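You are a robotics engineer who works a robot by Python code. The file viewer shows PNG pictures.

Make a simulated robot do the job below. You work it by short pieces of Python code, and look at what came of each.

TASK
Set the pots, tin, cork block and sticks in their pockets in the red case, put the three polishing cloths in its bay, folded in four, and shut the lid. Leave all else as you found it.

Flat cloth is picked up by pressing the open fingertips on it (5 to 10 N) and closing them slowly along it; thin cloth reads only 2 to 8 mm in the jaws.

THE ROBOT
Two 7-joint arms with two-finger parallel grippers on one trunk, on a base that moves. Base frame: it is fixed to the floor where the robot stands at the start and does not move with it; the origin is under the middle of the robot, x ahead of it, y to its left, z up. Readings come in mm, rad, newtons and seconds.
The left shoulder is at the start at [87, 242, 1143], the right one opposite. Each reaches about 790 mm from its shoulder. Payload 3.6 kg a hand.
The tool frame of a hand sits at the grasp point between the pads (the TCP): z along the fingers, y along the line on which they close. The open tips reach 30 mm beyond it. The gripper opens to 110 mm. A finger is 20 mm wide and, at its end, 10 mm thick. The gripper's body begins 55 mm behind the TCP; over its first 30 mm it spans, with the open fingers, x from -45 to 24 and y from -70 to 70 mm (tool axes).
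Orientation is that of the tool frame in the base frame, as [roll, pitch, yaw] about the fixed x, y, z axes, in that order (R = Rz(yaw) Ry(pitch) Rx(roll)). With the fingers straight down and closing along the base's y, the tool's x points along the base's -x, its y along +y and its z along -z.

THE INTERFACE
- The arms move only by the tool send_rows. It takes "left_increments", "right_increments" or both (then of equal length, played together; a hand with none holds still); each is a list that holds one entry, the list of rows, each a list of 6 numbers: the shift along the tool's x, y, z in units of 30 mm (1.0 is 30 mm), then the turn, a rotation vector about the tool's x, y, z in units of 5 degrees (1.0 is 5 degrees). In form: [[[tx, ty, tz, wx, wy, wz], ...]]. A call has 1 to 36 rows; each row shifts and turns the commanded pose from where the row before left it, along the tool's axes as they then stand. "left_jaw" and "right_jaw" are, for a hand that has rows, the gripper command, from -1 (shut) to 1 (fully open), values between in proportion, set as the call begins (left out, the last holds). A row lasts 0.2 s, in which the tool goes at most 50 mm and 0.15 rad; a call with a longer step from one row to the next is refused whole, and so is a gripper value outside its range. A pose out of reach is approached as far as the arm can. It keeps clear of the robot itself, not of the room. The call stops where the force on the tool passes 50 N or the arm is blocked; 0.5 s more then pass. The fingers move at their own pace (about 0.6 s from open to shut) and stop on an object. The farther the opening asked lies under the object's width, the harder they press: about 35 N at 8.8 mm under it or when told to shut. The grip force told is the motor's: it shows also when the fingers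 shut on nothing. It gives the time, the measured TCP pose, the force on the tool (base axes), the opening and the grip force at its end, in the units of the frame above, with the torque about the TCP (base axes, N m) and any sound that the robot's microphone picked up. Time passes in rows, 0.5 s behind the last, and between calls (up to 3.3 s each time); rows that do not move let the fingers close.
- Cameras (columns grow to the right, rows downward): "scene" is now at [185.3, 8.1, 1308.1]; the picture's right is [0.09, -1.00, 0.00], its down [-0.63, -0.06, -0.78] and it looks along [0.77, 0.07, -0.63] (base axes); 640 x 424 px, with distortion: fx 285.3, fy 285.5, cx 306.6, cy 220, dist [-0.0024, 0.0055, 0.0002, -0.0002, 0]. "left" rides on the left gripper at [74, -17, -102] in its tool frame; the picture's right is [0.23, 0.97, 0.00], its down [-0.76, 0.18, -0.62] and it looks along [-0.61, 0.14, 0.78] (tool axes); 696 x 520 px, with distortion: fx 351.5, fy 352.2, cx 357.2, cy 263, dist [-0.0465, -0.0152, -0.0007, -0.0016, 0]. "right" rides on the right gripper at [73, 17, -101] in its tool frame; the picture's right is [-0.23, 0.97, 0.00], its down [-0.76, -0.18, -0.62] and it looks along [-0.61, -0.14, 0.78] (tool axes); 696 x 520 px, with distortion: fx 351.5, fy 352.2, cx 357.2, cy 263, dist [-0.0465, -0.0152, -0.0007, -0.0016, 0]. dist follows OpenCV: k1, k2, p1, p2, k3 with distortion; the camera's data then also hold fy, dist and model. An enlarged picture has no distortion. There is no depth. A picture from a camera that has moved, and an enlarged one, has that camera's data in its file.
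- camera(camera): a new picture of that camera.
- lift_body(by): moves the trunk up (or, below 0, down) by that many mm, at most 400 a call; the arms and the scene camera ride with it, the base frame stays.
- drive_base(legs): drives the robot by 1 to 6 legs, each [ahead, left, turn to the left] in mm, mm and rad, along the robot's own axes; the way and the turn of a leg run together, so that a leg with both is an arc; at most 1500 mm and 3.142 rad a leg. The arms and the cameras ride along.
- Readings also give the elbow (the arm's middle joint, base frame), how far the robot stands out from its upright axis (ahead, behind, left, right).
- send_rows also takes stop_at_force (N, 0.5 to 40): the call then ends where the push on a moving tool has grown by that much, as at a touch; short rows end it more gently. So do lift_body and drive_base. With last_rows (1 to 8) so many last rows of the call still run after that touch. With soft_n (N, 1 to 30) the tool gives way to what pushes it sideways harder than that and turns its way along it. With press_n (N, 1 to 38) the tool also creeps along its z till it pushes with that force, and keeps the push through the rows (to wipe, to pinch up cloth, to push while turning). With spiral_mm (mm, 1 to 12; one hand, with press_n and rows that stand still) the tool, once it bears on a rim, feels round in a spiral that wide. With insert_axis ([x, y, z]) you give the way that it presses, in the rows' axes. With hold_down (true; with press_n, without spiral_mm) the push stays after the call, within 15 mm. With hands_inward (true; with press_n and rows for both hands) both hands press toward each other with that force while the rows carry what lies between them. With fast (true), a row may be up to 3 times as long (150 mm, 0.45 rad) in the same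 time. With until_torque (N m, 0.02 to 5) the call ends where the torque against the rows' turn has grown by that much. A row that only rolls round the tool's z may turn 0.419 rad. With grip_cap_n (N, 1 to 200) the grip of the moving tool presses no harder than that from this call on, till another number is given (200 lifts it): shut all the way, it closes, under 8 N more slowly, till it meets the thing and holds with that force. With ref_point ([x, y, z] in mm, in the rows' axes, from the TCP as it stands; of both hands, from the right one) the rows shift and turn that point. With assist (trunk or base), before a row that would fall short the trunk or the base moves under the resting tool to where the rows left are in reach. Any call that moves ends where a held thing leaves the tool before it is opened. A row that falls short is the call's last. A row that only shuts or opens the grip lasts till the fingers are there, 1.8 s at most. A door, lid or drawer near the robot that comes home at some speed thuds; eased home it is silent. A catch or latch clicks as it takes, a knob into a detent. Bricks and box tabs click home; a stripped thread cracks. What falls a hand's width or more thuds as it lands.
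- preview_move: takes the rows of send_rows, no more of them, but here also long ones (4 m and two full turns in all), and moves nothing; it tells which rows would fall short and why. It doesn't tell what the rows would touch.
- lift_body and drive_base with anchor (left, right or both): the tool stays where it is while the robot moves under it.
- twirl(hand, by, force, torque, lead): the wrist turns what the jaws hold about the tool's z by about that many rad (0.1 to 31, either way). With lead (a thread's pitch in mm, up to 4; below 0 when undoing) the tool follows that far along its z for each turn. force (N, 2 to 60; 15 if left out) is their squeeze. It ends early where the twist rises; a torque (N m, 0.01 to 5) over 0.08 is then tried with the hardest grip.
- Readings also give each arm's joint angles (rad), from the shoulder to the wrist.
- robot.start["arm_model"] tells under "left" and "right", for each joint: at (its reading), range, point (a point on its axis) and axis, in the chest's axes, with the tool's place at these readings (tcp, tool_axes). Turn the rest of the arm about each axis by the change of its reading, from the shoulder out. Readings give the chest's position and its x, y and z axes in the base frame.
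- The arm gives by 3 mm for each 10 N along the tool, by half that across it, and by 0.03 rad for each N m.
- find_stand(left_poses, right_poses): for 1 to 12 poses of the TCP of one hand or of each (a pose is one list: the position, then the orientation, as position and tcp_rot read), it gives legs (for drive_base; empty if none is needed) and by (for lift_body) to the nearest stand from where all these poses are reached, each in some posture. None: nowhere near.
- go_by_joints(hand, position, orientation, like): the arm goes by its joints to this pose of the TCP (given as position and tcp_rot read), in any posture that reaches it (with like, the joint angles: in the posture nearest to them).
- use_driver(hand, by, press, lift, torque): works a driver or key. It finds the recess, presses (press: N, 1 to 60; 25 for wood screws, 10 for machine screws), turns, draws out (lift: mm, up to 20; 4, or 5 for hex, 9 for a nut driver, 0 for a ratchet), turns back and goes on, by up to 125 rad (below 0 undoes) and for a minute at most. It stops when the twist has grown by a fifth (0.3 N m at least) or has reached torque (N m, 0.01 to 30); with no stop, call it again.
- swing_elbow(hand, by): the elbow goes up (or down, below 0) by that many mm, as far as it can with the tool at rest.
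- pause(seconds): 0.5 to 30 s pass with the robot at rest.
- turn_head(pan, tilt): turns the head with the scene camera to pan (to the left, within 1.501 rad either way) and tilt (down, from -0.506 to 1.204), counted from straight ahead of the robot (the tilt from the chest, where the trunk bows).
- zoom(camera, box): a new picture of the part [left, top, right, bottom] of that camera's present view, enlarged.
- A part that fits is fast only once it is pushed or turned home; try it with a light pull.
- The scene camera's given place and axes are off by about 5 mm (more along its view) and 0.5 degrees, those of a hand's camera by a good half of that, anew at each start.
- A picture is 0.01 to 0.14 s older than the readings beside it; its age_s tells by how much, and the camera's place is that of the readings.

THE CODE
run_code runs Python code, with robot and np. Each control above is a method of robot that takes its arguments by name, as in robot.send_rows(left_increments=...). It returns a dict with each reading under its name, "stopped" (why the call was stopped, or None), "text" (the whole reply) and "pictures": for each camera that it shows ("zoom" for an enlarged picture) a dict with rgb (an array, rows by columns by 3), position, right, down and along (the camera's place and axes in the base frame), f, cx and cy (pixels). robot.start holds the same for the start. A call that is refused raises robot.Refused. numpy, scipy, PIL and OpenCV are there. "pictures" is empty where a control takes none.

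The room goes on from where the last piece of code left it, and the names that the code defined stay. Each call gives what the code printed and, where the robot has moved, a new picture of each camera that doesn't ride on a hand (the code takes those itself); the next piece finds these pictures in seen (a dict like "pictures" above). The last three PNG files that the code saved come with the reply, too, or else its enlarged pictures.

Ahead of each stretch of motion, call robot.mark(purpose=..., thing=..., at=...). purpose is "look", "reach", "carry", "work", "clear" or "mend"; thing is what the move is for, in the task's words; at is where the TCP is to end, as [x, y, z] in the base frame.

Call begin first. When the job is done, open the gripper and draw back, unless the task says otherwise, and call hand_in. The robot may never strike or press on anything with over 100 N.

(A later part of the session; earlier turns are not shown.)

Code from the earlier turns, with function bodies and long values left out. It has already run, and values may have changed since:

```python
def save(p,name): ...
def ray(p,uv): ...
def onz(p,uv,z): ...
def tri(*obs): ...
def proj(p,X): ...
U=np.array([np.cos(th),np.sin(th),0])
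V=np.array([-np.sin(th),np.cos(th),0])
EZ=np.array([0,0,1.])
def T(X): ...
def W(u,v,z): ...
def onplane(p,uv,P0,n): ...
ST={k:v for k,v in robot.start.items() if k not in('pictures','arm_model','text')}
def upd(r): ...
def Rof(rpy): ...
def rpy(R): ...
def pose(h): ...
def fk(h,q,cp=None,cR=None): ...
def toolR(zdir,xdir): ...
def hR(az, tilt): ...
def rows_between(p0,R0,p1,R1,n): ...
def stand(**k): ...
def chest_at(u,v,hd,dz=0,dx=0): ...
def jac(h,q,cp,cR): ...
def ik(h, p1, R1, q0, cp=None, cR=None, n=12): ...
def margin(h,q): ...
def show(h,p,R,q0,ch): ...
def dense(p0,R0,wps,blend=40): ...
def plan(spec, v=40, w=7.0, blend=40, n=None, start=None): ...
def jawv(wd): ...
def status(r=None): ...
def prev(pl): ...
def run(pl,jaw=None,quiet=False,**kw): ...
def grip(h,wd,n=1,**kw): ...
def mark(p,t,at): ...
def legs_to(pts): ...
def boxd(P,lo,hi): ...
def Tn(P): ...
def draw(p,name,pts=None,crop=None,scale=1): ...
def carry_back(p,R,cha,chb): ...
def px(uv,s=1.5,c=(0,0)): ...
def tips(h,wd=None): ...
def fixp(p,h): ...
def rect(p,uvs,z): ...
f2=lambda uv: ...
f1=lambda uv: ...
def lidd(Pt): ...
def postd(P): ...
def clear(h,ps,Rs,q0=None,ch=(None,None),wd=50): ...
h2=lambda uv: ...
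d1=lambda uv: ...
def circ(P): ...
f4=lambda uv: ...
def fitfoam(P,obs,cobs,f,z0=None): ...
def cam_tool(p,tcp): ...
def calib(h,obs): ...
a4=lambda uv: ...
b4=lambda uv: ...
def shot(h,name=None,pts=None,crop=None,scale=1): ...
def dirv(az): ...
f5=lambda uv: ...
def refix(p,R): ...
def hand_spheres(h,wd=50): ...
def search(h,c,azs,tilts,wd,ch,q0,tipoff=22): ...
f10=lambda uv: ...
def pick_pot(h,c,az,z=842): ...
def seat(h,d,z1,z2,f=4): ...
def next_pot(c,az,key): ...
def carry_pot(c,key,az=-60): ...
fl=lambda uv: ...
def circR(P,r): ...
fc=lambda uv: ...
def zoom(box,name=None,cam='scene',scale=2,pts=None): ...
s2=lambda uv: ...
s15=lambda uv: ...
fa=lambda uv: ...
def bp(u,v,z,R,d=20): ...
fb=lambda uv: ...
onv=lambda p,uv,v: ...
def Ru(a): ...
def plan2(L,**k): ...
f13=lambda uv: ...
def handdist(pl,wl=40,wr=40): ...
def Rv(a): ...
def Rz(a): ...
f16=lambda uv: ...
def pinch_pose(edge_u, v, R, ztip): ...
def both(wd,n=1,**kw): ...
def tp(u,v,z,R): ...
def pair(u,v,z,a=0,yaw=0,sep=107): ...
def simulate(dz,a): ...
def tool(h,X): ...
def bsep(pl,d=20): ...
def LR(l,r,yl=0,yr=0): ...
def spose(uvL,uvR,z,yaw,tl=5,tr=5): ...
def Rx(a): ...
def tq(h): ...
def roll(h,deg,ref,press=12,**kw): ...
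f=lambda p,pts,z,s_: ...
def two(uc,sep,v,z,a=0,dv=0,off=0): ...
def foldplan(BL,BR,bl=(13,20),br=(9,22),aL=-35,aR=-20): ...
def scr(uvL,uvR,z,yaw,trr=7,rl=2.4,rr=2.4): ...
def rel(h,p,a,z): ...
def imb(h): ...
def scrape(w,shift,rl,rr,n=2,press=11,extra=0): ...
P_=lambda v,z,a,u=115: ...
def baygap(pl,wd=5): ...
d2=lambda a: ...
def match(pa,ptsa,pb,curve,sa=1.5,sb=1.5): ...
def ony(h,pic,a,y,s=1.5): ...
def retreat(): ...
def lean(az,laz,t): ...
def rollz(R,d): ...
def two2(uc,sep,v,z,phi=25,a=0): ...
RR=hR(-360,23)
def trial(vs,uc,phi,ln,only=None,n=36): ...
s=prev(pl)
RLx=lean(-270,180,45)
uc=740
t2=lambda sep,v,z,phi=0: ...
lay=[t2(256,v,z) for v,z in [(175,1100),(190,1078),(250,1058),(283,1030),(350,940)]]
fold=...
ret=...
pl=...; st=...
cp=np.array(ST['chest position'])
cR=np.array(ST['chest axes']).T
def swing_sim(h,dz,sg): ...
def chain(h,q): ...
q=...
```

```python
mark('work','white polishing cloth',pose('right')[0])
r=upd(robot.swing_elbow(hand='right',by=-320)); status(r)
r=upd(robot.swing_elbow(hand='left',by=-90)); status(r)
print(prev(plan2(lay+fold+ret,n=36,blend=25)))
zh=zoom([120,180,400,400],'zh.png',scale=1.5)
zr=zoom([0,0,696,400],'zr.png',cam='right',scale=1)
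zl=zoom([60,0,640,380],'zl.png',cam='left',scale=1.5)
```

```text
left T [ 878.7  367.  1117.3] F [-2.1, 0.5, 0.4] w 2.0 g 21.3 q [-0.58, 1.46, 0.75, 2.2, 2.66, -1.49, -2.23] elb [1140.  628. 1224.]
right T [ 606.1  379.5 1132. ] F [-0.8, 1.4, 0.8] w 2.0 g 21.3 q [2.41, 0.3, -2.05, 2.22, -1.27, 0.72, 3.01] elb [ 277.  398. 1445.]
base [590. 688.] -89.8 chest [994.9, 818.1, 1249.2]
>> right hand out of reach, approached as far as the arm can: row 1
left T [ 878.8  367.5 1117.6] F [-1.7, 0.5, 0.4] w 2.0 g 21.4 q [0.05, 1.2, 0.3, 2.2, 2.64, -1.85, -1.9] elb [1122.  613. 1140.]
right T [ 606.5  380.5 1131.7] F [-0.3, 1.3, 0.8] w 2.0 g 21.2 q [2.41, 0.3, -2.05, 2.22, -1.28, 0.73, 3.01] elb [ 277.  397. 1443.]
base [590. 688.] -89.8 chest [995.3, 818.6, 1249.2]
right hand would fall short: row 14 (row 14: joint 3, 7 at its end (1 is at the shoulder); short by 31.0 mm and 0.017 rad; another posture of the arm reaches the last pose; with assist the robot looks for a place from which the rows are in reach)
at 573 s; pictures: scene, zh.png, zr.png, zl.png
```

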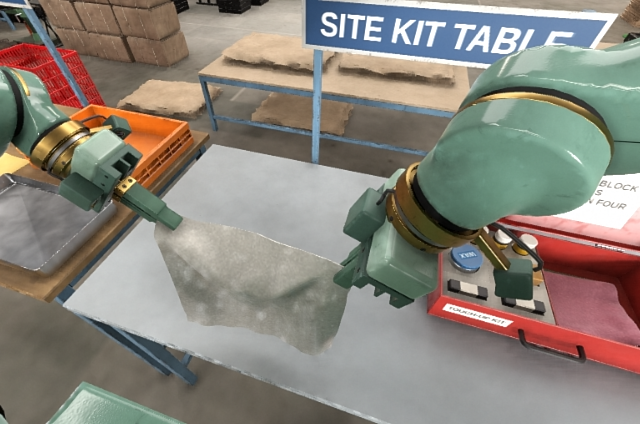

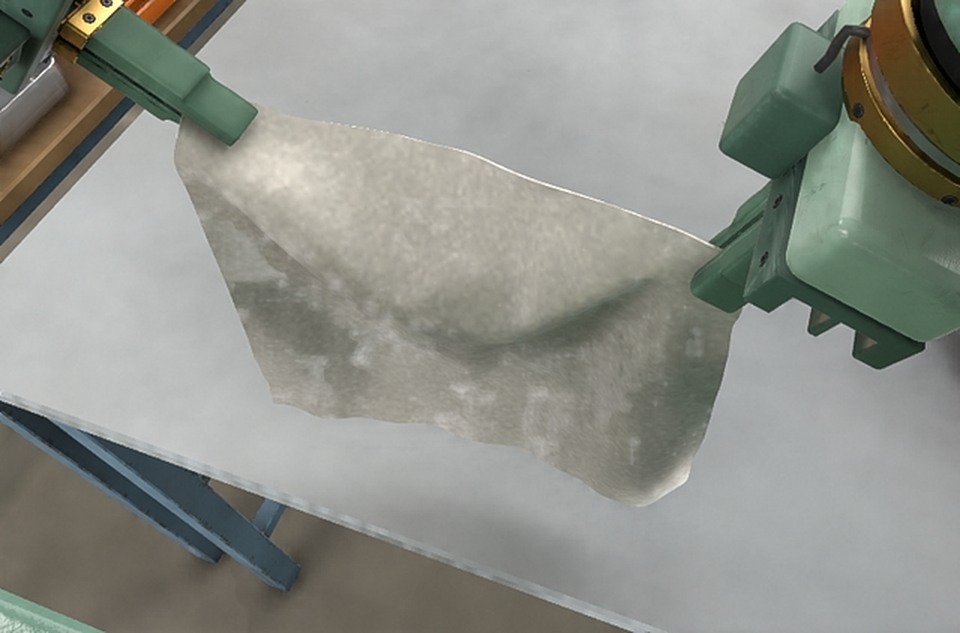

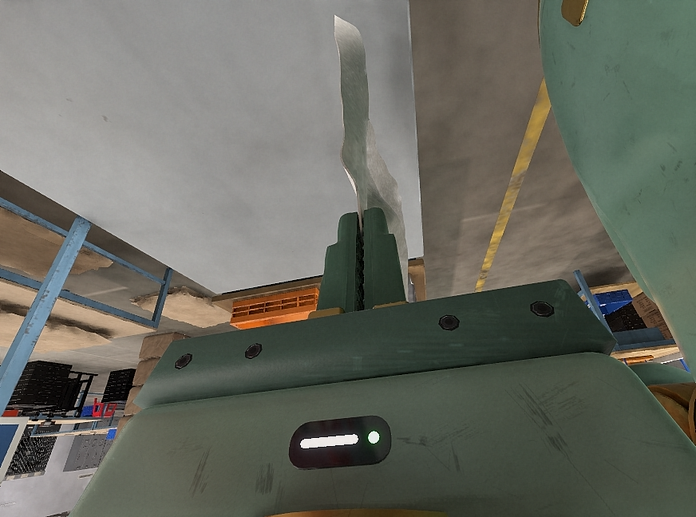

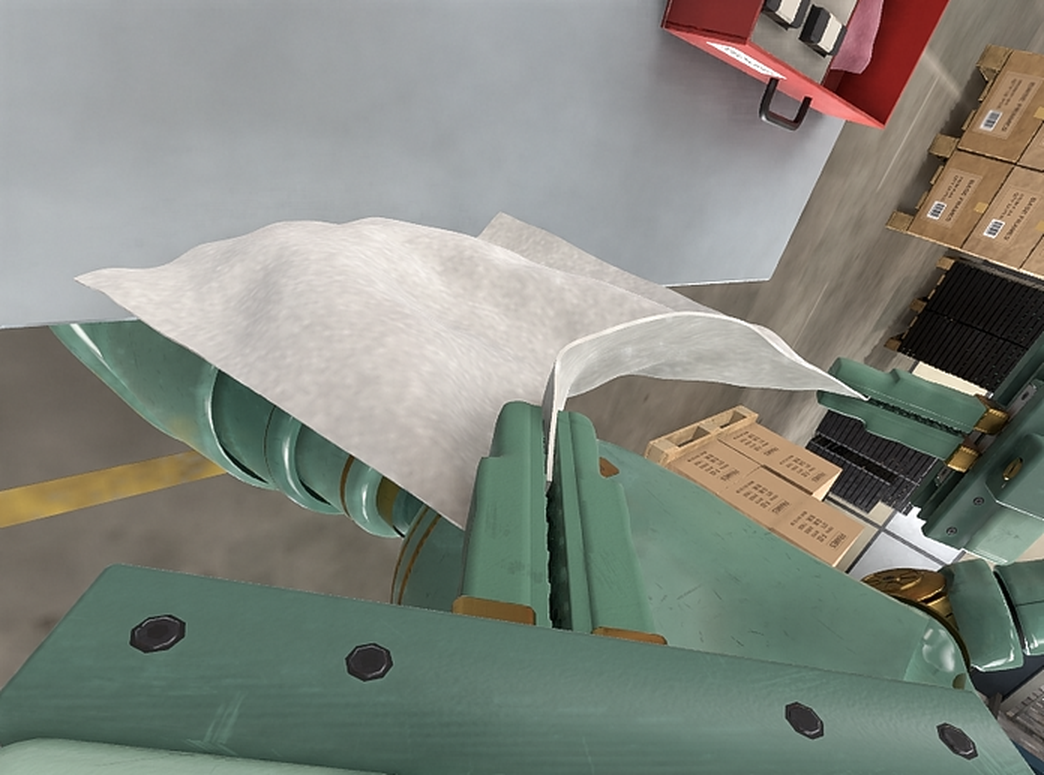

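```python
X,e=tri((zh,px((272,402))),(zl,px((75,278)))); print('left low',T(X).round(),e)
X,e=tri((zr,px((335,14),1)),(zl,px((500,212)))); print('right low',T(X).round(),e)
pl=plan2([t2(256,175,1104)],v=36)
print(prev(pl))
q=clear('right',pl['right']['p'],pl['right']['R'],wd=5); print(np.round(q,2),T(fk('right',q,cp,cR)[2][3]).round())
def swing_from(h,q,dz,sg):
    q=np.array(q,float); p0,R0,pts,J=jac(h,q,cp,cR); z0=pts[3][2]; nprev=None; mm=9
    for i in range(3000):
        p,R,pts,J=jac(h,q,cp,cR); n=np.linalg.svd(J)[2][-1]
        if nprev is None: n=n*np.sign((fk(h,q+n*0.01,cp,cR)[2][3]-pts[3])@sg)
        elif n@nprev<0: n=-n
        nprev=n; q=q+n*0.01; q,e,pts=ik(h,p0,R0,q,n=1); mm=min(mm,margin(h,q).min())
        if pts[3][2]<z0+dz: break
    return q,T(pts[3]).round(),round(mm,2)
for dz in(-100,-150,-200):
    q2_,e,mm=swing_from('right',q,dz,-EZ); print(dz,np.round(q2_,2),e,mm)
    st={'right':(pl['right']['p'][-1],pl['right']['R'][-1])}; qq=q2_
    for nm,seg in [('lay',lay),('fold',fold),('pinch',ret)]:
        p_=plan({'right':[x[1] for x in seg]},v=30,w=7,blend=25,start=st); st={'right':(p_['right']['p'][-1],p_['right']['R'][-1])}
        qq=clear('right',p_['right']['p'],p_['right']['R'],q0=qq,wd=18)
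```

```text
left low [902. 412. 846.] [0.3, 0.3]
right low [621. 376. 824.] [0.2, 0.2]
every row is in reach
right lid/hand 233 lid/arm 275 case 272 table 296 post 307 | J7 margin -0.01 err 0
[ 2.09  0.22 -2.05  1.41 -1.14  1.13  2.18] [ 303.  343. 1362.]
-100 [ 1.7   0.29 -1.46  1.41 -1.85  1.59  2.21] [ 285.  325. 1262.] 0.52
right lid/hand 233 lid/arm 273 case 179 table 132 post 307 | J7 margin 0.13 err 0
right lid/hand 156 lid/arm 161 case 28 table 16 post 324 | J7 margin 0.13 err 0
right lid/hand 156 lid/arm 161 case 28 table 3 post 322 | J2 margin 0.41 err 0
-150 [ 1.51  0.24 -1.17  1.41 -2.2   1.86  2.11] [ 297.  324. 1211.] 0.52
right lid/hand 233 lid/arm 273 case 179 table 132 post 307 | J5 margin 0.29 err 0
right lid/hand 156 lid/arm 161 case 28 table 16 post 324 | J5 margin 0.29 err 0
right lid/hand 156 lid/arm 161 case 28 table 3 post 322 | J2 margin 0.44 err 0
-200 [ 1.33  0.13 -0.87  1.41 -2.64  2.19  1.89] [ 327.  331. 1162.] 0.22
right lid/hand 233 lid/arm 273 case 179 table 132 post 307 | J5 margin -0.06 err 0
right lid/hand 156 lid/arm 161 case 28 table 16 post 324 | J5 margin -0.06 err 0
right lid/hand 156 lid/arm 161 case 28 table 3 post 322 | J5 margin 0.19 err 0
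at 573 s; pictures: scene
```

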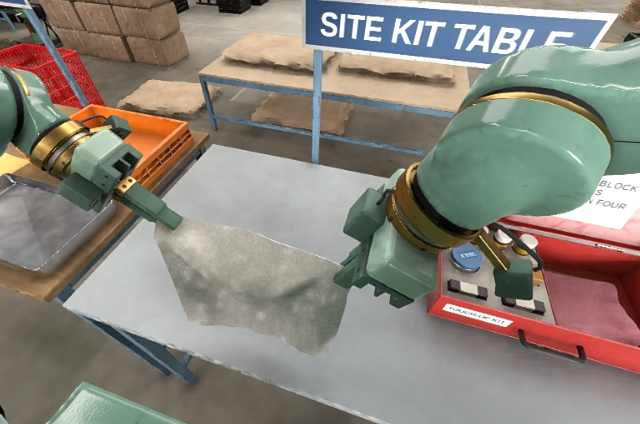

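```python
t2=lambda sep,v,z:(bp(uc+sep/2,v-20,z-24,RLx),bp(uc-sep/2,v,z,RR))
pl=plan2([t2(261,175,1110)],v=32)
s=prev(pl); assert s.startswith('every'),s
mark('carry','white polishing cloth',pl['right']['p'][-1])
run(pl,quiet=True)
r=upd(robot.swing_elbow(hand='right',by=-140)); status(r)
zh=zoom([160,100,420,340],'zh.png',scale=1.5)
zr=zoom([0,0,696,400],'zr.png',cam='right',scale=1)
zl=zoom([60,0,640,380],'zl.png',cam='left',scale=1.5)
```

```text
left T [ 882.9  155.4 1100. ] F [-2.5, 0.5, 0.4] w 2.0 g 21.2 q [1.07, 0.76, -0.52, 1.28, 2.51, -2.19, -1.99] elb [1035.  427. 1138.]
right T [ 601.8  174.7 1128.9] F [0.0, 1.0, 0.5] w 2.0 g 21.1 q [1.57, 0.26, -1.24, 1.41, -2.11, 1.8, 2.14] elb [ 291.  324. 1227.]
base [590. 688.] -89.8 chest [995.3, 818.8, 1249.8]
at 578 s; pictures: scene, zh.png, zr.png, zl.png
```

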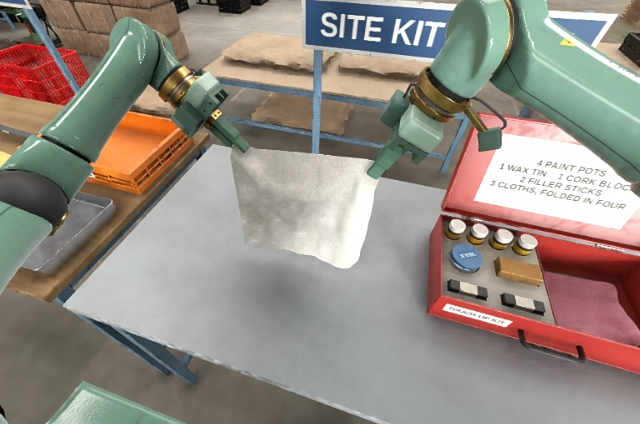

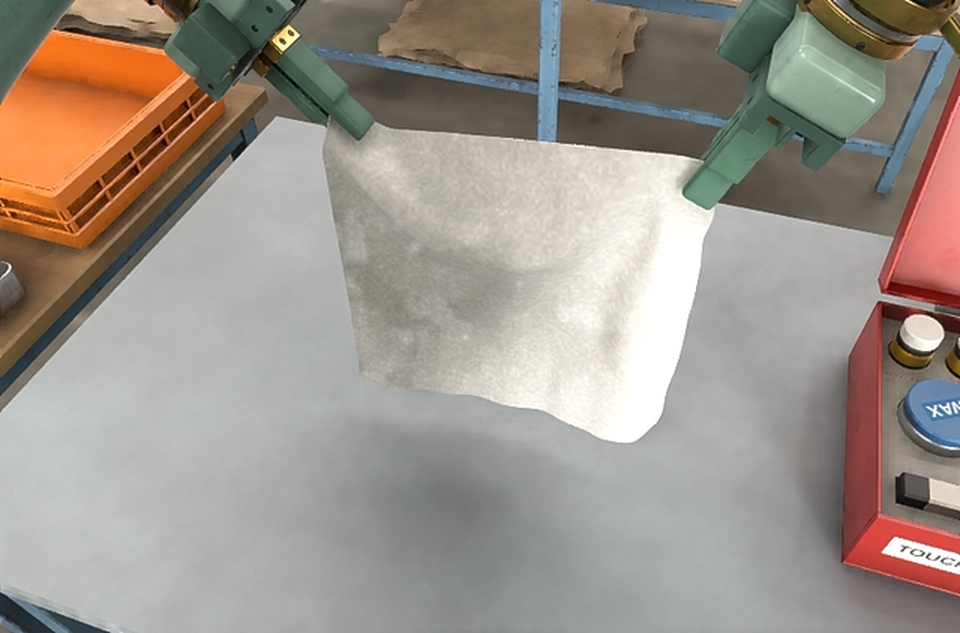

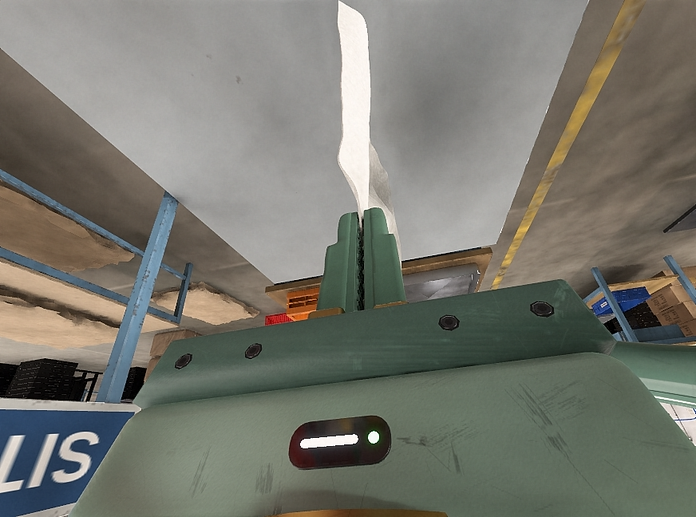

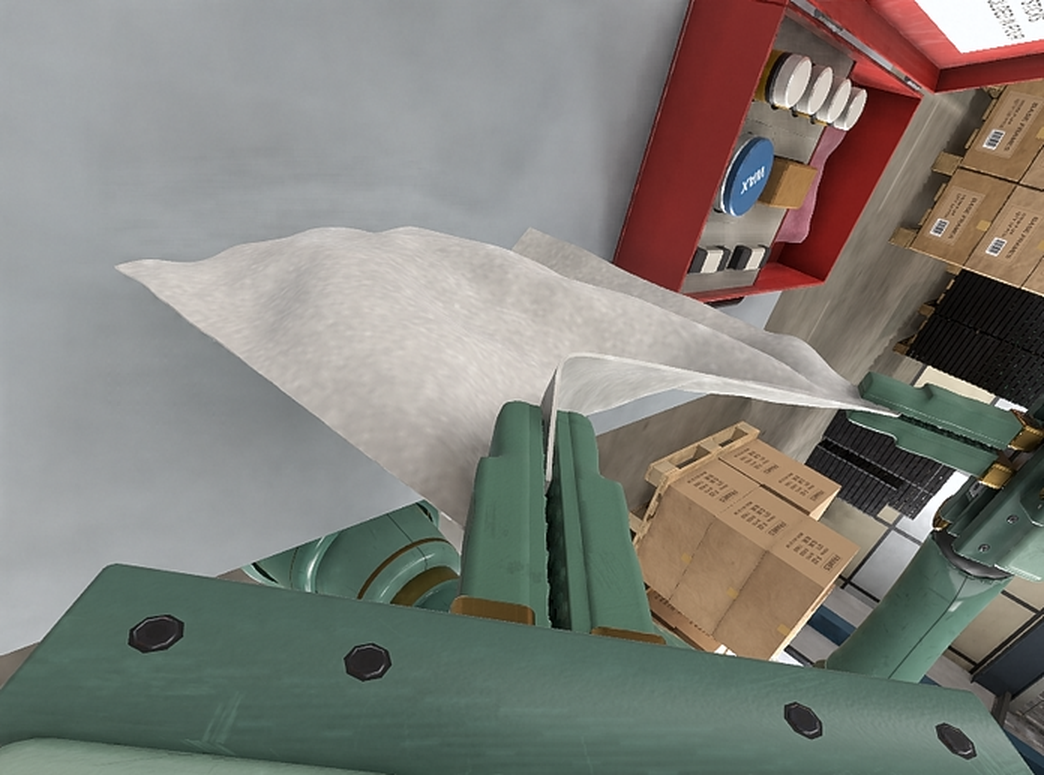

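```python
L=[t2(261,v,z) for v,z in [(178,1094),(195,1082),(255,1063),(288,1036),(355,944)]]
pl=plan2(L,v=24,blend=15)
s=prev(pl); print(s,len(pl['left']['rows'])); assert s.startswith('every')
for h in pl: clear(h,pl[h]['p'],pl[h]['R'],wd=5)
mark('work','white polishing cloth',L[-1][0][0])
run(pl)
zh=zoom([150,190,400,390],'zh.png',scale=2)
zl=zoom([60,0,640,380],'zl.png',cam='left',scale=1.5)
```

```text
every row is in reach 12
left lid/hand 465 lid/arm 581 case 432 table 110 post 357 | J5 margin 0.35 err 0
right lid/hand 232 lid/arm 273 case 184 table 136 post 307 | J7 margin 0.31 err 0
left T [884.7 334.3 933.8] F [-2.9, 0.2, 0.5] w 2.0 g 21.1 q [0.03, 0.9, -0.02, 1.9, 2.21, -1.78, -2.32] elb [1071.  620. 1051.]
right T [602.5 355.3 962.1] F [1.1, 1.0, 0.3] w 2.0 g 21.0 q [1.13, 0.43, -1.41, 2.1, -2.51, 1.6, 2.69] elb [ 241.  375. 1101.]
base [590. 688.] -89.8 chest [995.6, 818.6, 1249.2]
>> left joints allow a turn about the tool's z of: [1.222, -5.76]
>> right joints allow a turn about the tool's z of: [0.698, -6.283]
at 581 s; pictures: scene, zh.png, zl.png
```

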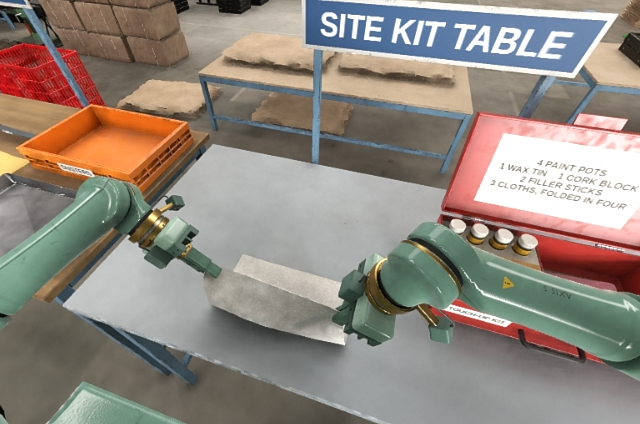

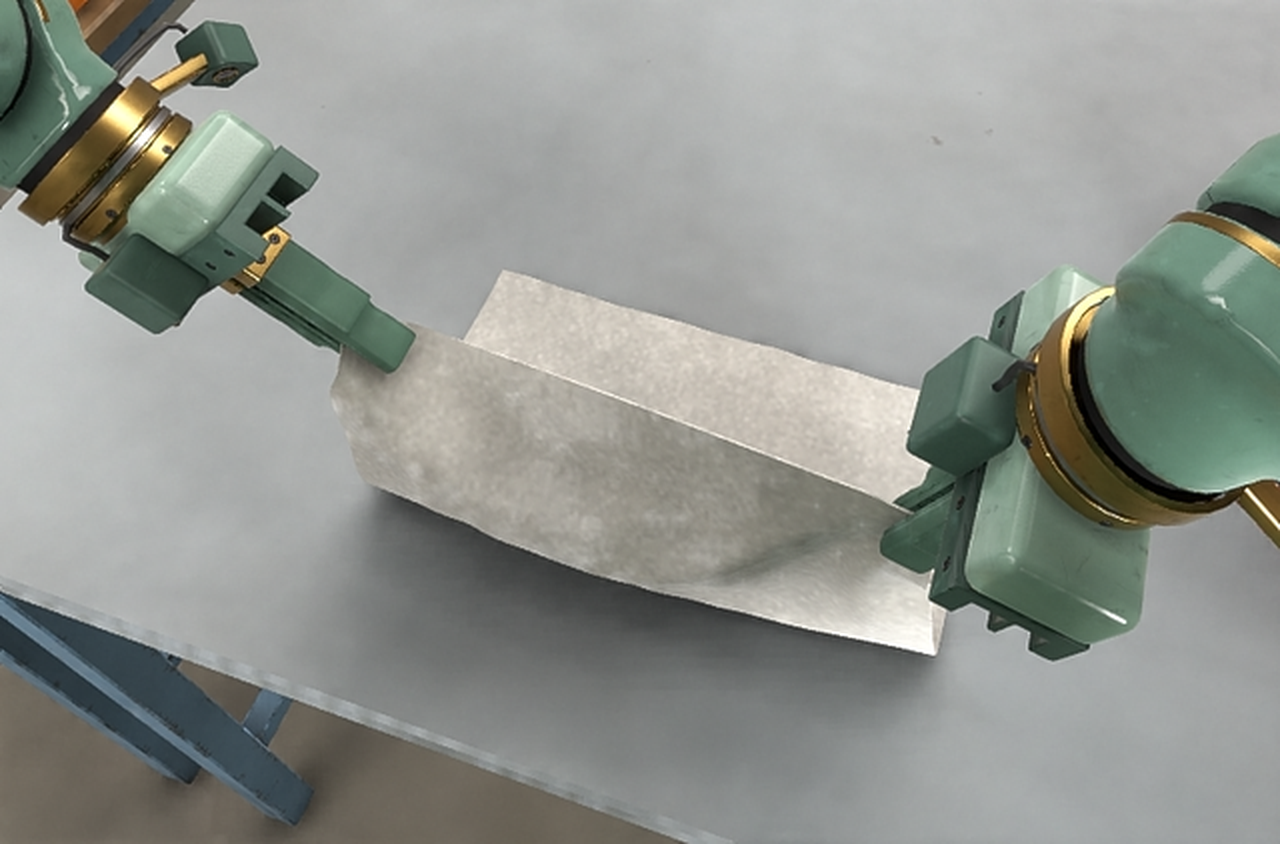

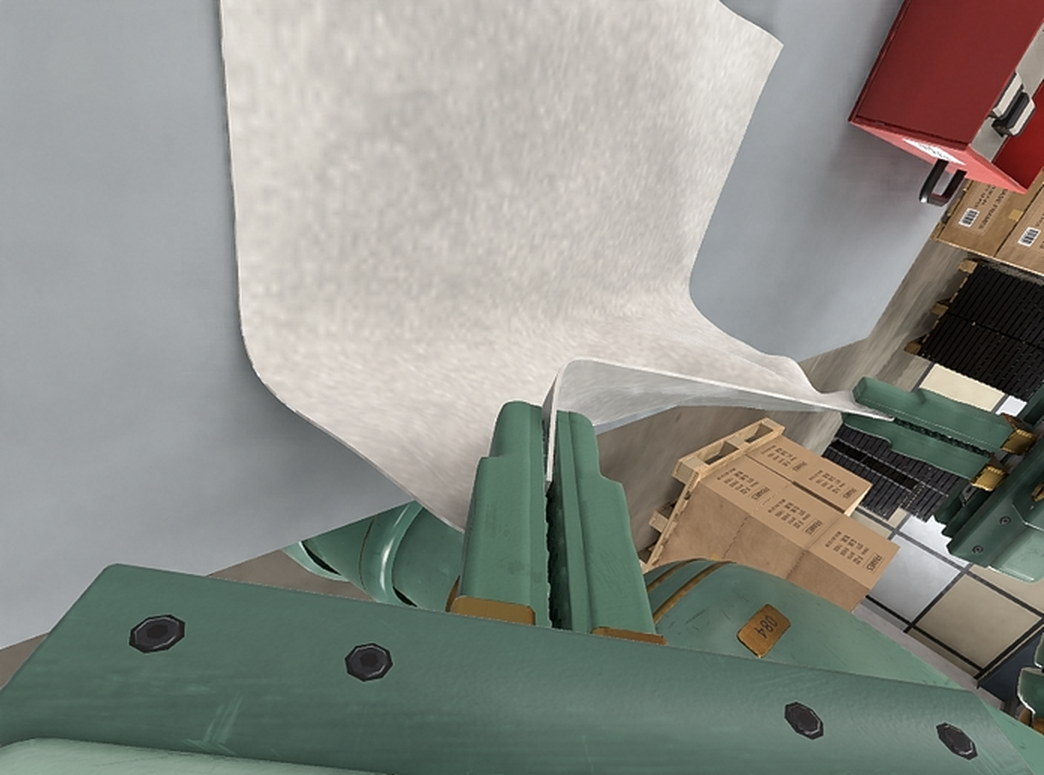

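```python
print('head',f(zh,[(504,270),(700,330),(915,388),(465,340)],799,2))
print('left cam',f(zl,[(783,43),(745,140),(700,240),(221,5),(232,180),(240,300)],799,1.5))
zr=zoom([0,0,696,400],'zr.png',cam='right',scale=1.5)
zr2=zoom([270,80,450,260],'zr2.png',cam='right',scale=1.5)
print('L corner',tool('left',ony('left',zl,(549,480),0.3)))
```

```text
head [[889, 211], [763, 215], [636, 214], [889, 262]]
left cam [[593, 215], [594, 260], [603, 315], [888, 264], [889, 303], [890, 338]]
L corner [ 9.3  0.3 -0.7]
at 581 s; pictures: zr.png, zr2.png
```

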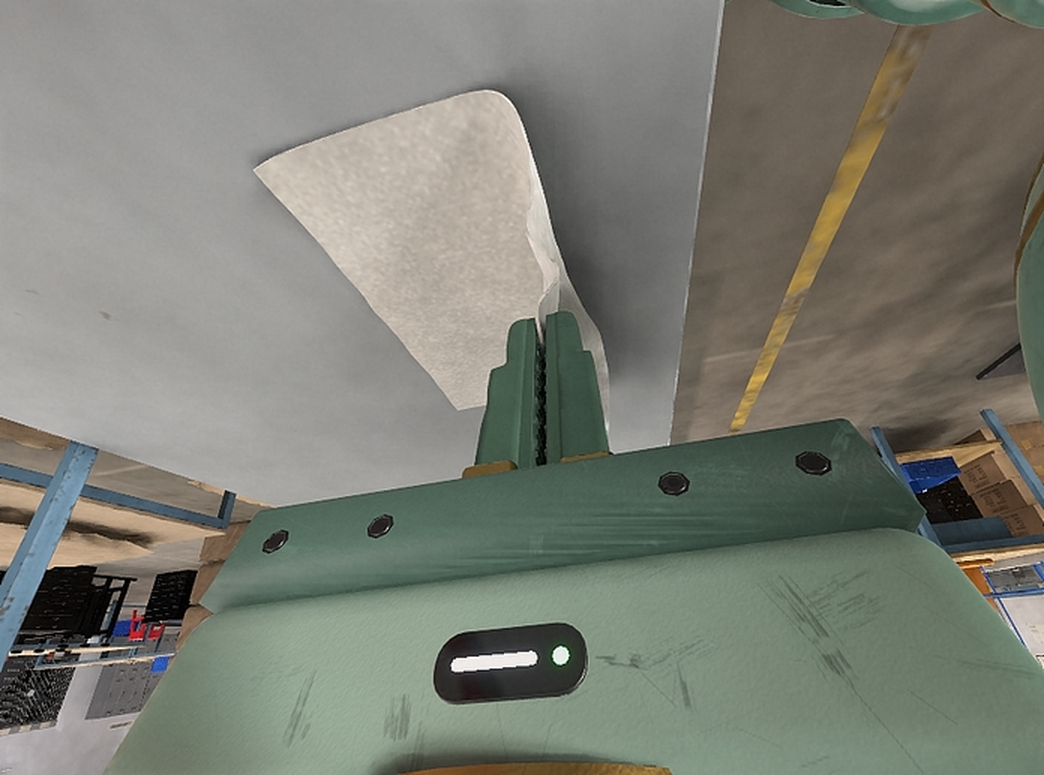

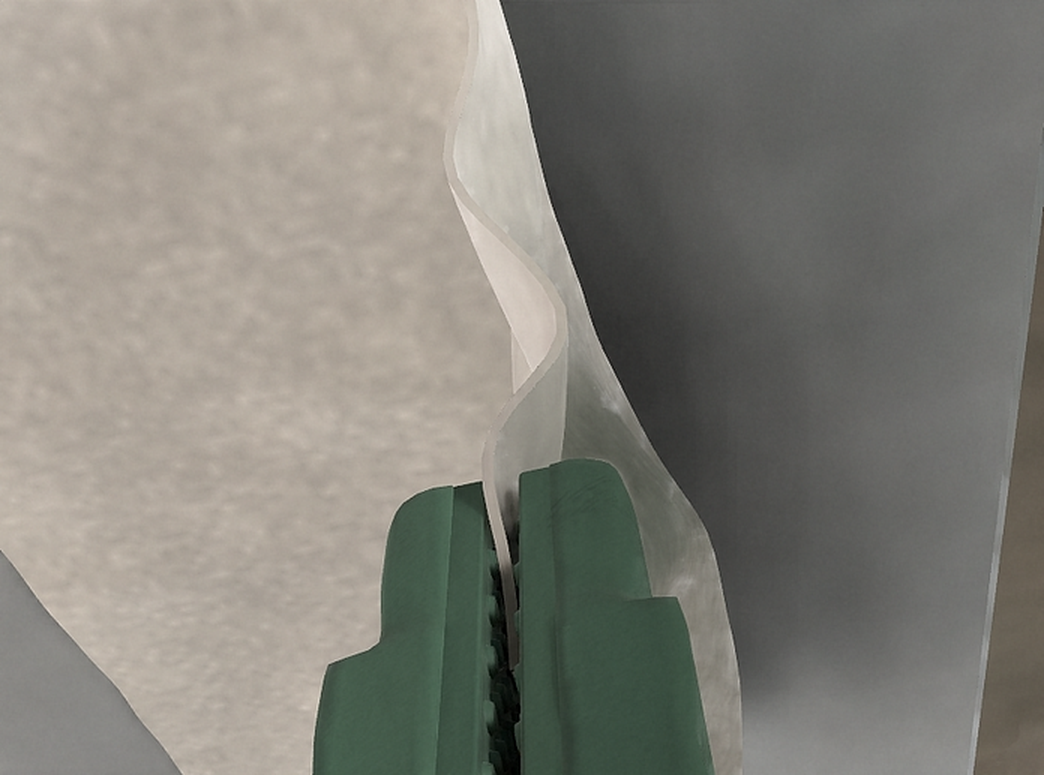

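```python
print('right cam',f(zr,[(253,170),(350,128),(440,98),(458,409)],799,1.5))
X,e=tri((zr,px((253,170))),(zl,px((783,43)))); print(T(X).round(1),e)
print('R corner',tool('right',ony('right',zr2,(513,668),0)),tool('right',ony('right',zr2,(513,668),0.5)))
print('bps',T(pose('left')[0]+pose('left')[1][:,2]*20).round(1),T(pose('right')[0]+pose('right')[1][:,2]*20).round(1))
```

```text
right cam [[596, 213], [590, 273], [589, 321], [879, 215]]
[595.2 214.9 800.5] [0.9, 0.9]
R corner [5.3 0.  3.1] [ 7.5  0.5 -0.2]
bps [870.5 334.2 919.7] [610.3 355.4 943.7]
at 581 s; pictures: none, as the robot has not moved
```

```python
wp=[(bp(868,231+s_+dv,z+dz,RLx),bp(609,237+s_,z,Ru(20*k)@RR)) for s_,z,k,dv,dz in [(108,922,0,-12,-20),(60,893,.45,-8,-13),(19,856,.8,-3,-5),(0,824,1,0,1)]]
pl=plan2(wp,v=24,blend=20)
s=prev(pl); print(s,bsep(pl))
for h in pl: print(np.round(clear(h,pl[h]['p'],pl[h]['R'],wd=18),2))
assert s.startswith('every')
mark('work','white polishing cloth',wp[-1][0][0])
run(pl)
z1=zoom([190,220,380,370],'z1.png',scale=2)
zr=zoom([150,0,570,320],'zr.png',cam='right',scale=1.5)
zl=zoom([100,0,620,340],'zl.png',cam='left',scale=1.5)
```

```text
every row is in reach [262. 261. 260. 260. 260. 259. 259. 259. 259. 259.]
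left lid/hand 473 lid/arm 575 case 412 table 11 post 471 | J7 margin 0.41 err 0
[ 0.46  0.59 -0.24  1.24  2.01 -1.87 -2.59]
right lid/hand 164 lid/arm 169 case 26 table 12 post 334 | J7 margin 0.32 err 0
[ 1.09  0.15 -1.37  1.02 -2.03  1.53  1.94]
left T [882.3 231.8 838.6] F [-1.6, 0.6, 0.8] w 2.0 g 21.2 q [0.45, 0.6, -0.25, 1.24, 2.02, -1.86, -2.58] elb [ 999.  518. 1012.]
right T [600.3 230.6 841.5] F [-0.1, 1.3, 1.4] w 2.0 g 21.4 q [1.08, 0.16, -1.37, 1.04, -2.04, 1.53, 1.95] elb [ 326.  367. 1080.]
base [590. 688.] -89.8 chest [995.6, 818.6, 1249.2]
>> left joints allow a turn about the tool's z of: [0.524, -5.934]
>> right joints allow a turn about the tool's z of: [1.047, -4.887]
at 583 s; pictures: scene, z1.png, zr.png, zl.png
```

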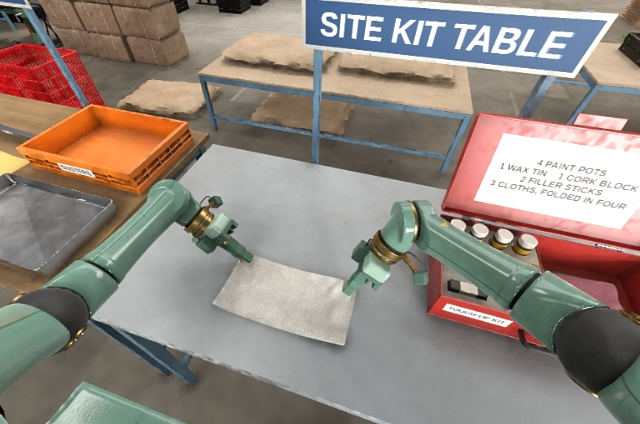

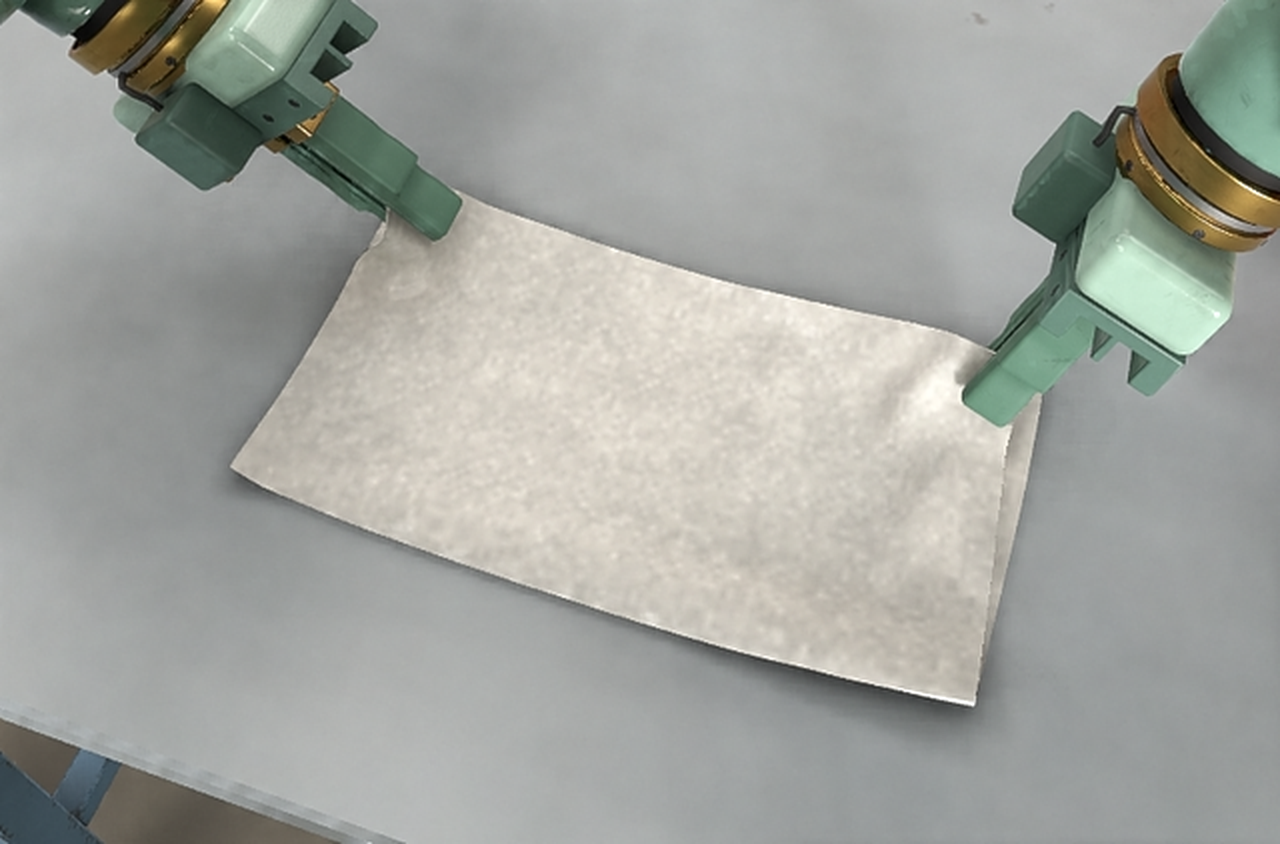

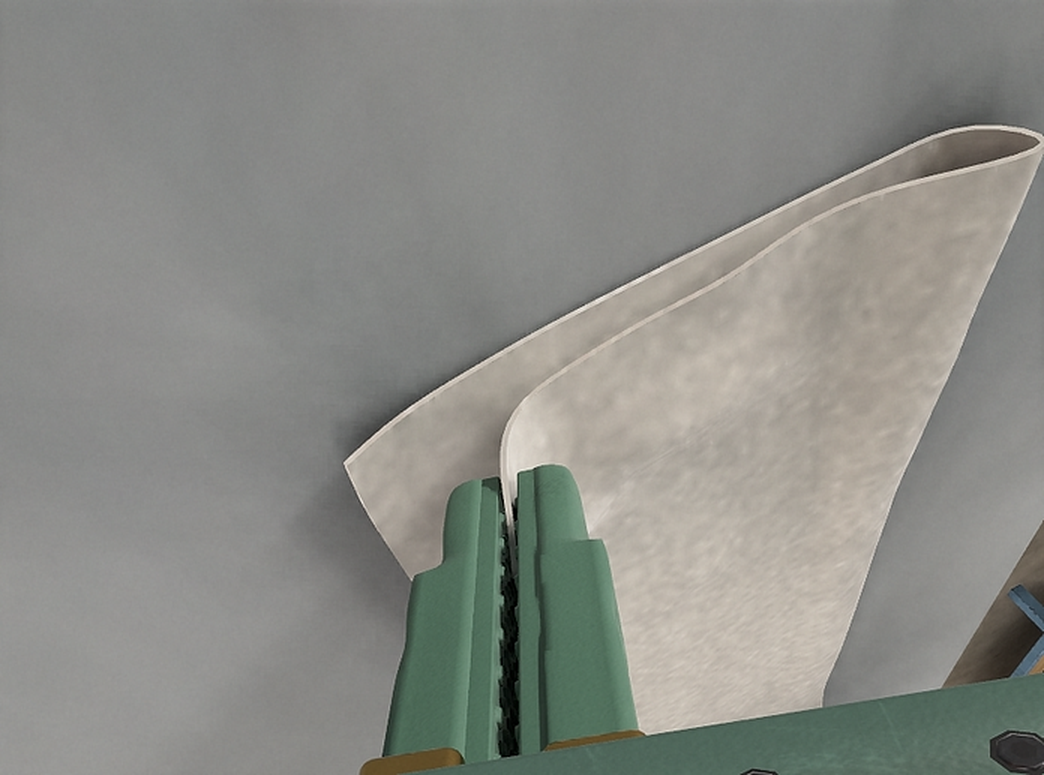

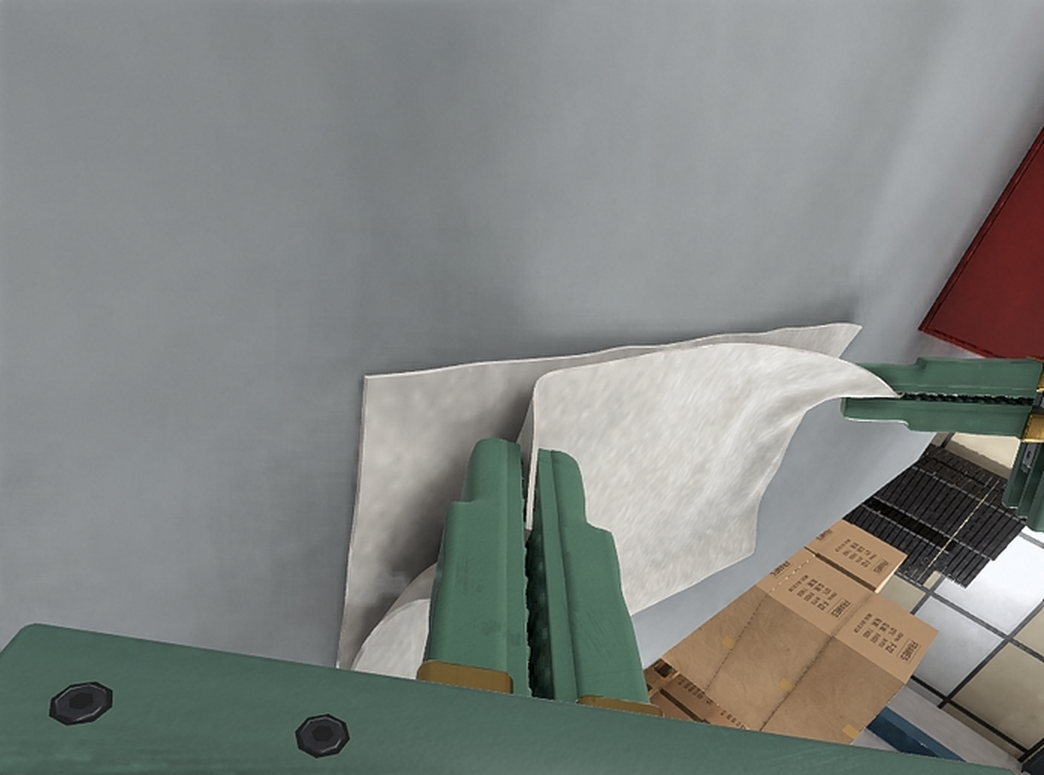

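```python
print('low R',f(zr,[(345,464),(420,400),(545,325),(700,250)],799,1.5), 'head',f(z1,[(1040,410),(1018,520),(995,610)],799,2))
for X,e in match(z1,[(1009,435),(1003,470),(998,530),(990,590)],zr,[(503,450),(525,400),(580,358),(640,322),(720,280),(800,228),(880,192),(1000,162)],2,1.5): print('top',T(X).round(1),e)
for X,e in match(z1,[(500,212),(620,252),(760,290),(900,322),(950,333)],zl,[(537,378),(600,365),(680,349),(740,344),(820,350),(860,370),(897,397)],2,1.5): print('top front',T(X).round(1),e)
print('low front',f(zl,[(365,376),(470,367),(600,353),(700,340),(861,326)],799,1.5))
print('crease',f(z1,[(231,467),(600,610),(975,706)],806,2))
```

```text
low R [[594, 215], [588, 233], [586, 258], [587, 289]] head [[595, 230], [595, 279], [596, 315]]
top [605.2 245.7 800.8] [0.1, 0.1]
top [604.2 257.5 793.6] [0.0, 0.0]
top [601.  282.2 793.4] [0.0, 0.0]
top [598.9 306.4 793.8] [0.0, 0.0]
top front [840.5 211.8 805.3] [0.0, 0.0]
top front [784.  212.7 801.2] [0.1, 0.1]
top front [719.7 214.3 804.2] [0.1, 0.1]
top front [657.7 221.  821.2] [0.0, 0.0]
top front [636.5 228.5 836. ] [0.1, 0.1]
low front [[892, 210], [864, 211], [816, 211], [761, 212], [594, 216]]
crease [[892, 354], [734, 362], [595, 354]]
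at 583 s; pictures: none, as the robot has not moved
```

```python
pl=plan({h:[(pose(h)[0]-U*4-V*(1 if h=='right' else -1),pose(h)[1])] for h in('left','right')},n=1)
run(pl,quiet=True)
pL,RL_=pose('left'); pR,RR_=pose('right')
wl=[(pL-RL_[:,2]*22+U*18,RL_),(pL-RL_[:,2]*50+U*22,RL_),(W(900,300,950),hR(-195,-5))]
wr=[(pR-RR_[:,2]*45,RR_),(W(545,215,945),hR(-320,5))]
pl=plan({'left':wl,'right':wr},v=30,blend=22)
s=prev(pl); print(s,len(pl['left']['rows']))
for h in pl: print(np.round(clear(h,pl[h]['p'],pl[h]['R'],wd=18),2))
assert s.startswith('every')
mark('clear','white polishing cloth',wl[-1][0])
both(18,1)
run(pl)
z1=zoom([190,220,380,370],'z1.png',scale=2)
zr=zoom([150,0,570,320],'zr.png',cam='right',scale=1.5)
```

```text
every row is in reach 16
left lid/hand 470 lid/arm 526 case 408 table 10 post 471 | J7 margin 0.42 err 0
[ 0.68  0.99 -0.74  2.09  1.85 -2.24 -0.2 ]
right lid/hand 156 lid/arm 161 case 23 table 12 post 309 | J2 margin 0.56 err 0
[ 1.44  0.32 -1.61  1.49 -2.21  1.68  1.55]
left T [900.2 300.3 950.5] F [-0.2, 0.0, 0.0] w 18.2 g 0.0 q [0.68, 1.0, -0.75, 2.1, 1.84, -2.24, -0.21] elb [1079.  515. 1104.]
right T [544.8 214.9 944.5] F [-0.1, 0.7, 0.3] w 17.8 g 0.1 q [1.44, 0.32, -1.62, 1.49, -2.21, 1.68, 1.56] elb [ 276.  334. 1178.]
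base [590. 688.] -89.8 chest [995.5, 818.6, 1249.6]
>> left joints allow a turn about the tool's z of: [2.967, -3.142]
>> right joints allow a turn about the tool's z of: [1.745, -4.712]
at 588 s; pictures: scene, z1.png, zr.png
```

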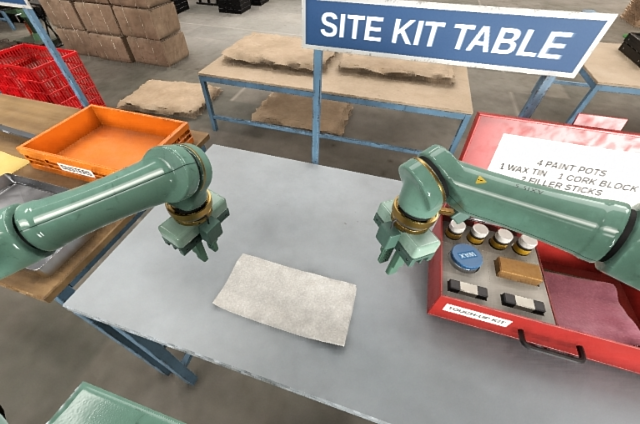

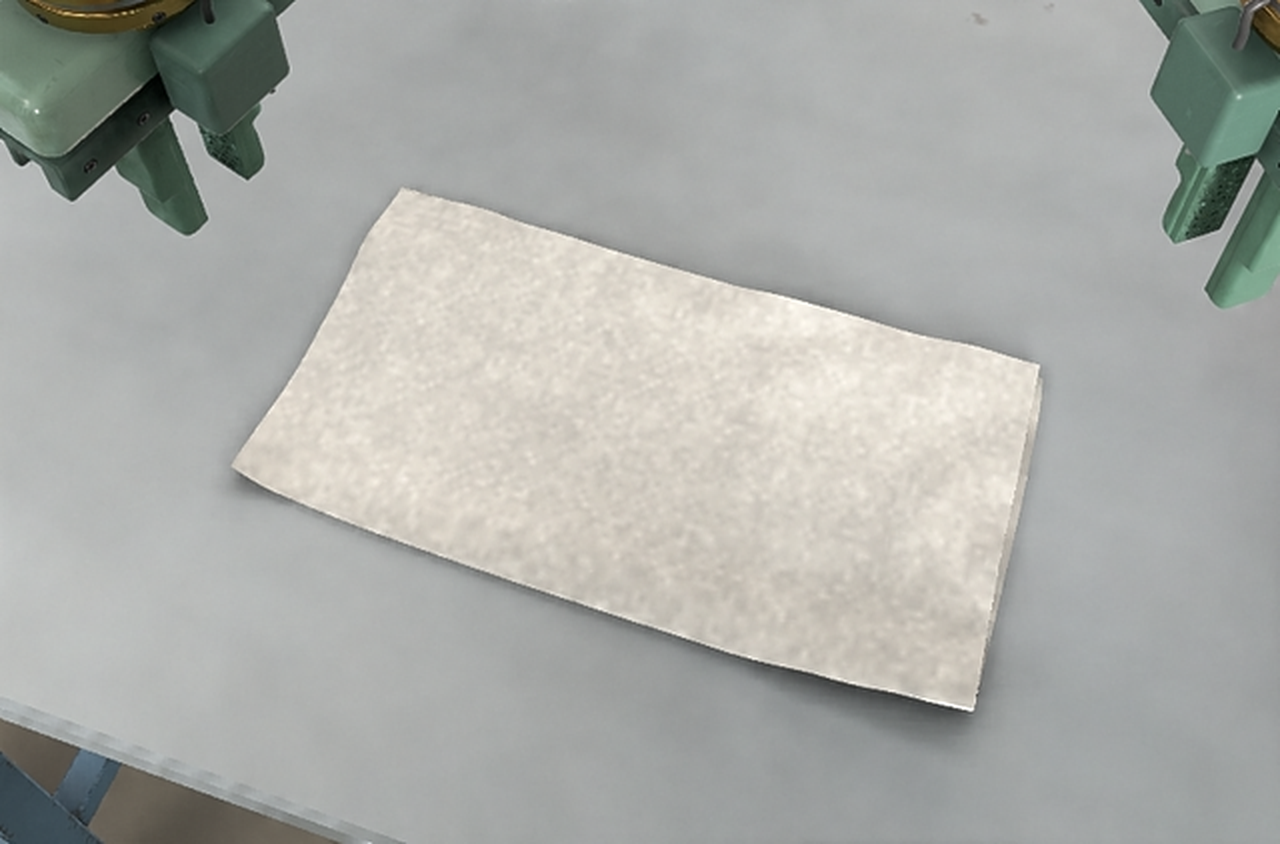

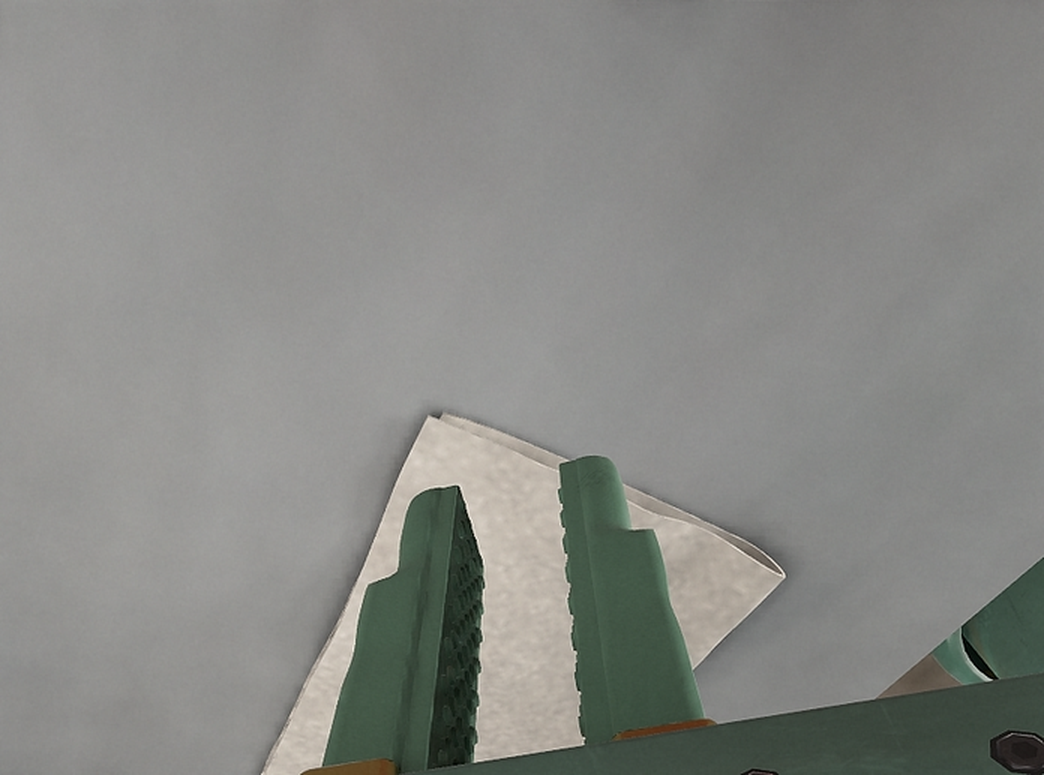

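```python
print('head',f(z1,[(1042,378),(1022,500)],799,2),f(z1,[(1039,365)],802,2),f(z1,[(974,710)],806,2))
print('rcam',f(zr,[(443,412),(520,441),(700,520)],799,1.5),f(zr,[(429,415)],802,1.5),f(zr,[(785,575)],806,1.5))
def scr2(uvL,uvR,z,yaw,tl=6,rl=2.6,rr=2.2):
    Rl=hR(-90+yaw,tl)@Rx(-rl); Rr_=hR(-270+yaw,0)@Rx(rr)
    return tp(uvL[0],uvL[1],z+1,Rl),tp(uvR[0],uvR[1],z,Rr_)
uL,vL,uR,vR=613,342,607,233
gl,gr=scr2((uL,vL),(uR,vR),816,0)
wl=[(gl[0]+EZ*55+V*20+U*20,gl[1]),gl]; wr=[(gr[0]+EZ*55,gr[1]),gr]
pl=plan({'left':wl,'right':wr},v=36,blend=30)
s=prev(pl); print(s,handdist(pl),len(pl['left']['rows']))
for h in pl: print(np.round(clear(h,pl[h]['p'],pl[h]['R'],wd=44),2))
assert s.startswith('every') and handdist(pl)>8
mark('reach','white polishing cloth',gl[0])
run(pl,jaw={'left':44,'right':44})
zl=zoom([200,60,520,300],'zl.png',cam='left',scale=1.5)
zr=zoom([200,60,520,300],'zr.png',cam='right',scale=1.5)
```

```text
head [[597, 216], [595, 270]] [[600, 212]] [[595, 355]]
rcam [[590, 214], [588, 241], [587, 316]] [[591, 210]] [[590, 356]]
every row is in reach 12 18
left lid/hand 349 lid/arm 377 case 150 table 19 post 477 | J4 margin 0.33 err 0
[ 0.79  0.26 -1.34  1.84  1.38 -2.17  2.14]
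right lid/hand 182 lid/arm 237 case 91 table 19 post 341 | J2 margin 0.48 err 0
[ 1.33  0.08 -1.8   1.27 -2.23  1.42  0.86]
left T [610.9 344.1 847.5] F [-0.5, -0.3, 0.3] w 43.9 g 0.2 q [0.79, 0.26, -1.34, 1.84, 1.4, -2.18, 2.15] elb [ 881.  433. 1014.]
right T [606.6 233.  846. ] F [-0.5, 0.4, 0.4] w 43.9 g 0.1 q [1.33, 0.08, -1.8, 1.27, -2.22, 1.42, 0.86] elb [ 349.  338. 1138.]
base [590. 688.] -89.8 chest [995.5, 818.6, 1249.7]
>> left joints allow a turn about the tool's z of: [5.236, -1.222]
>> right joints allow a turn about the tool's z of: [2.443, -4.014]
at 592 s; pictures: scene, zl.png, zr.png
```

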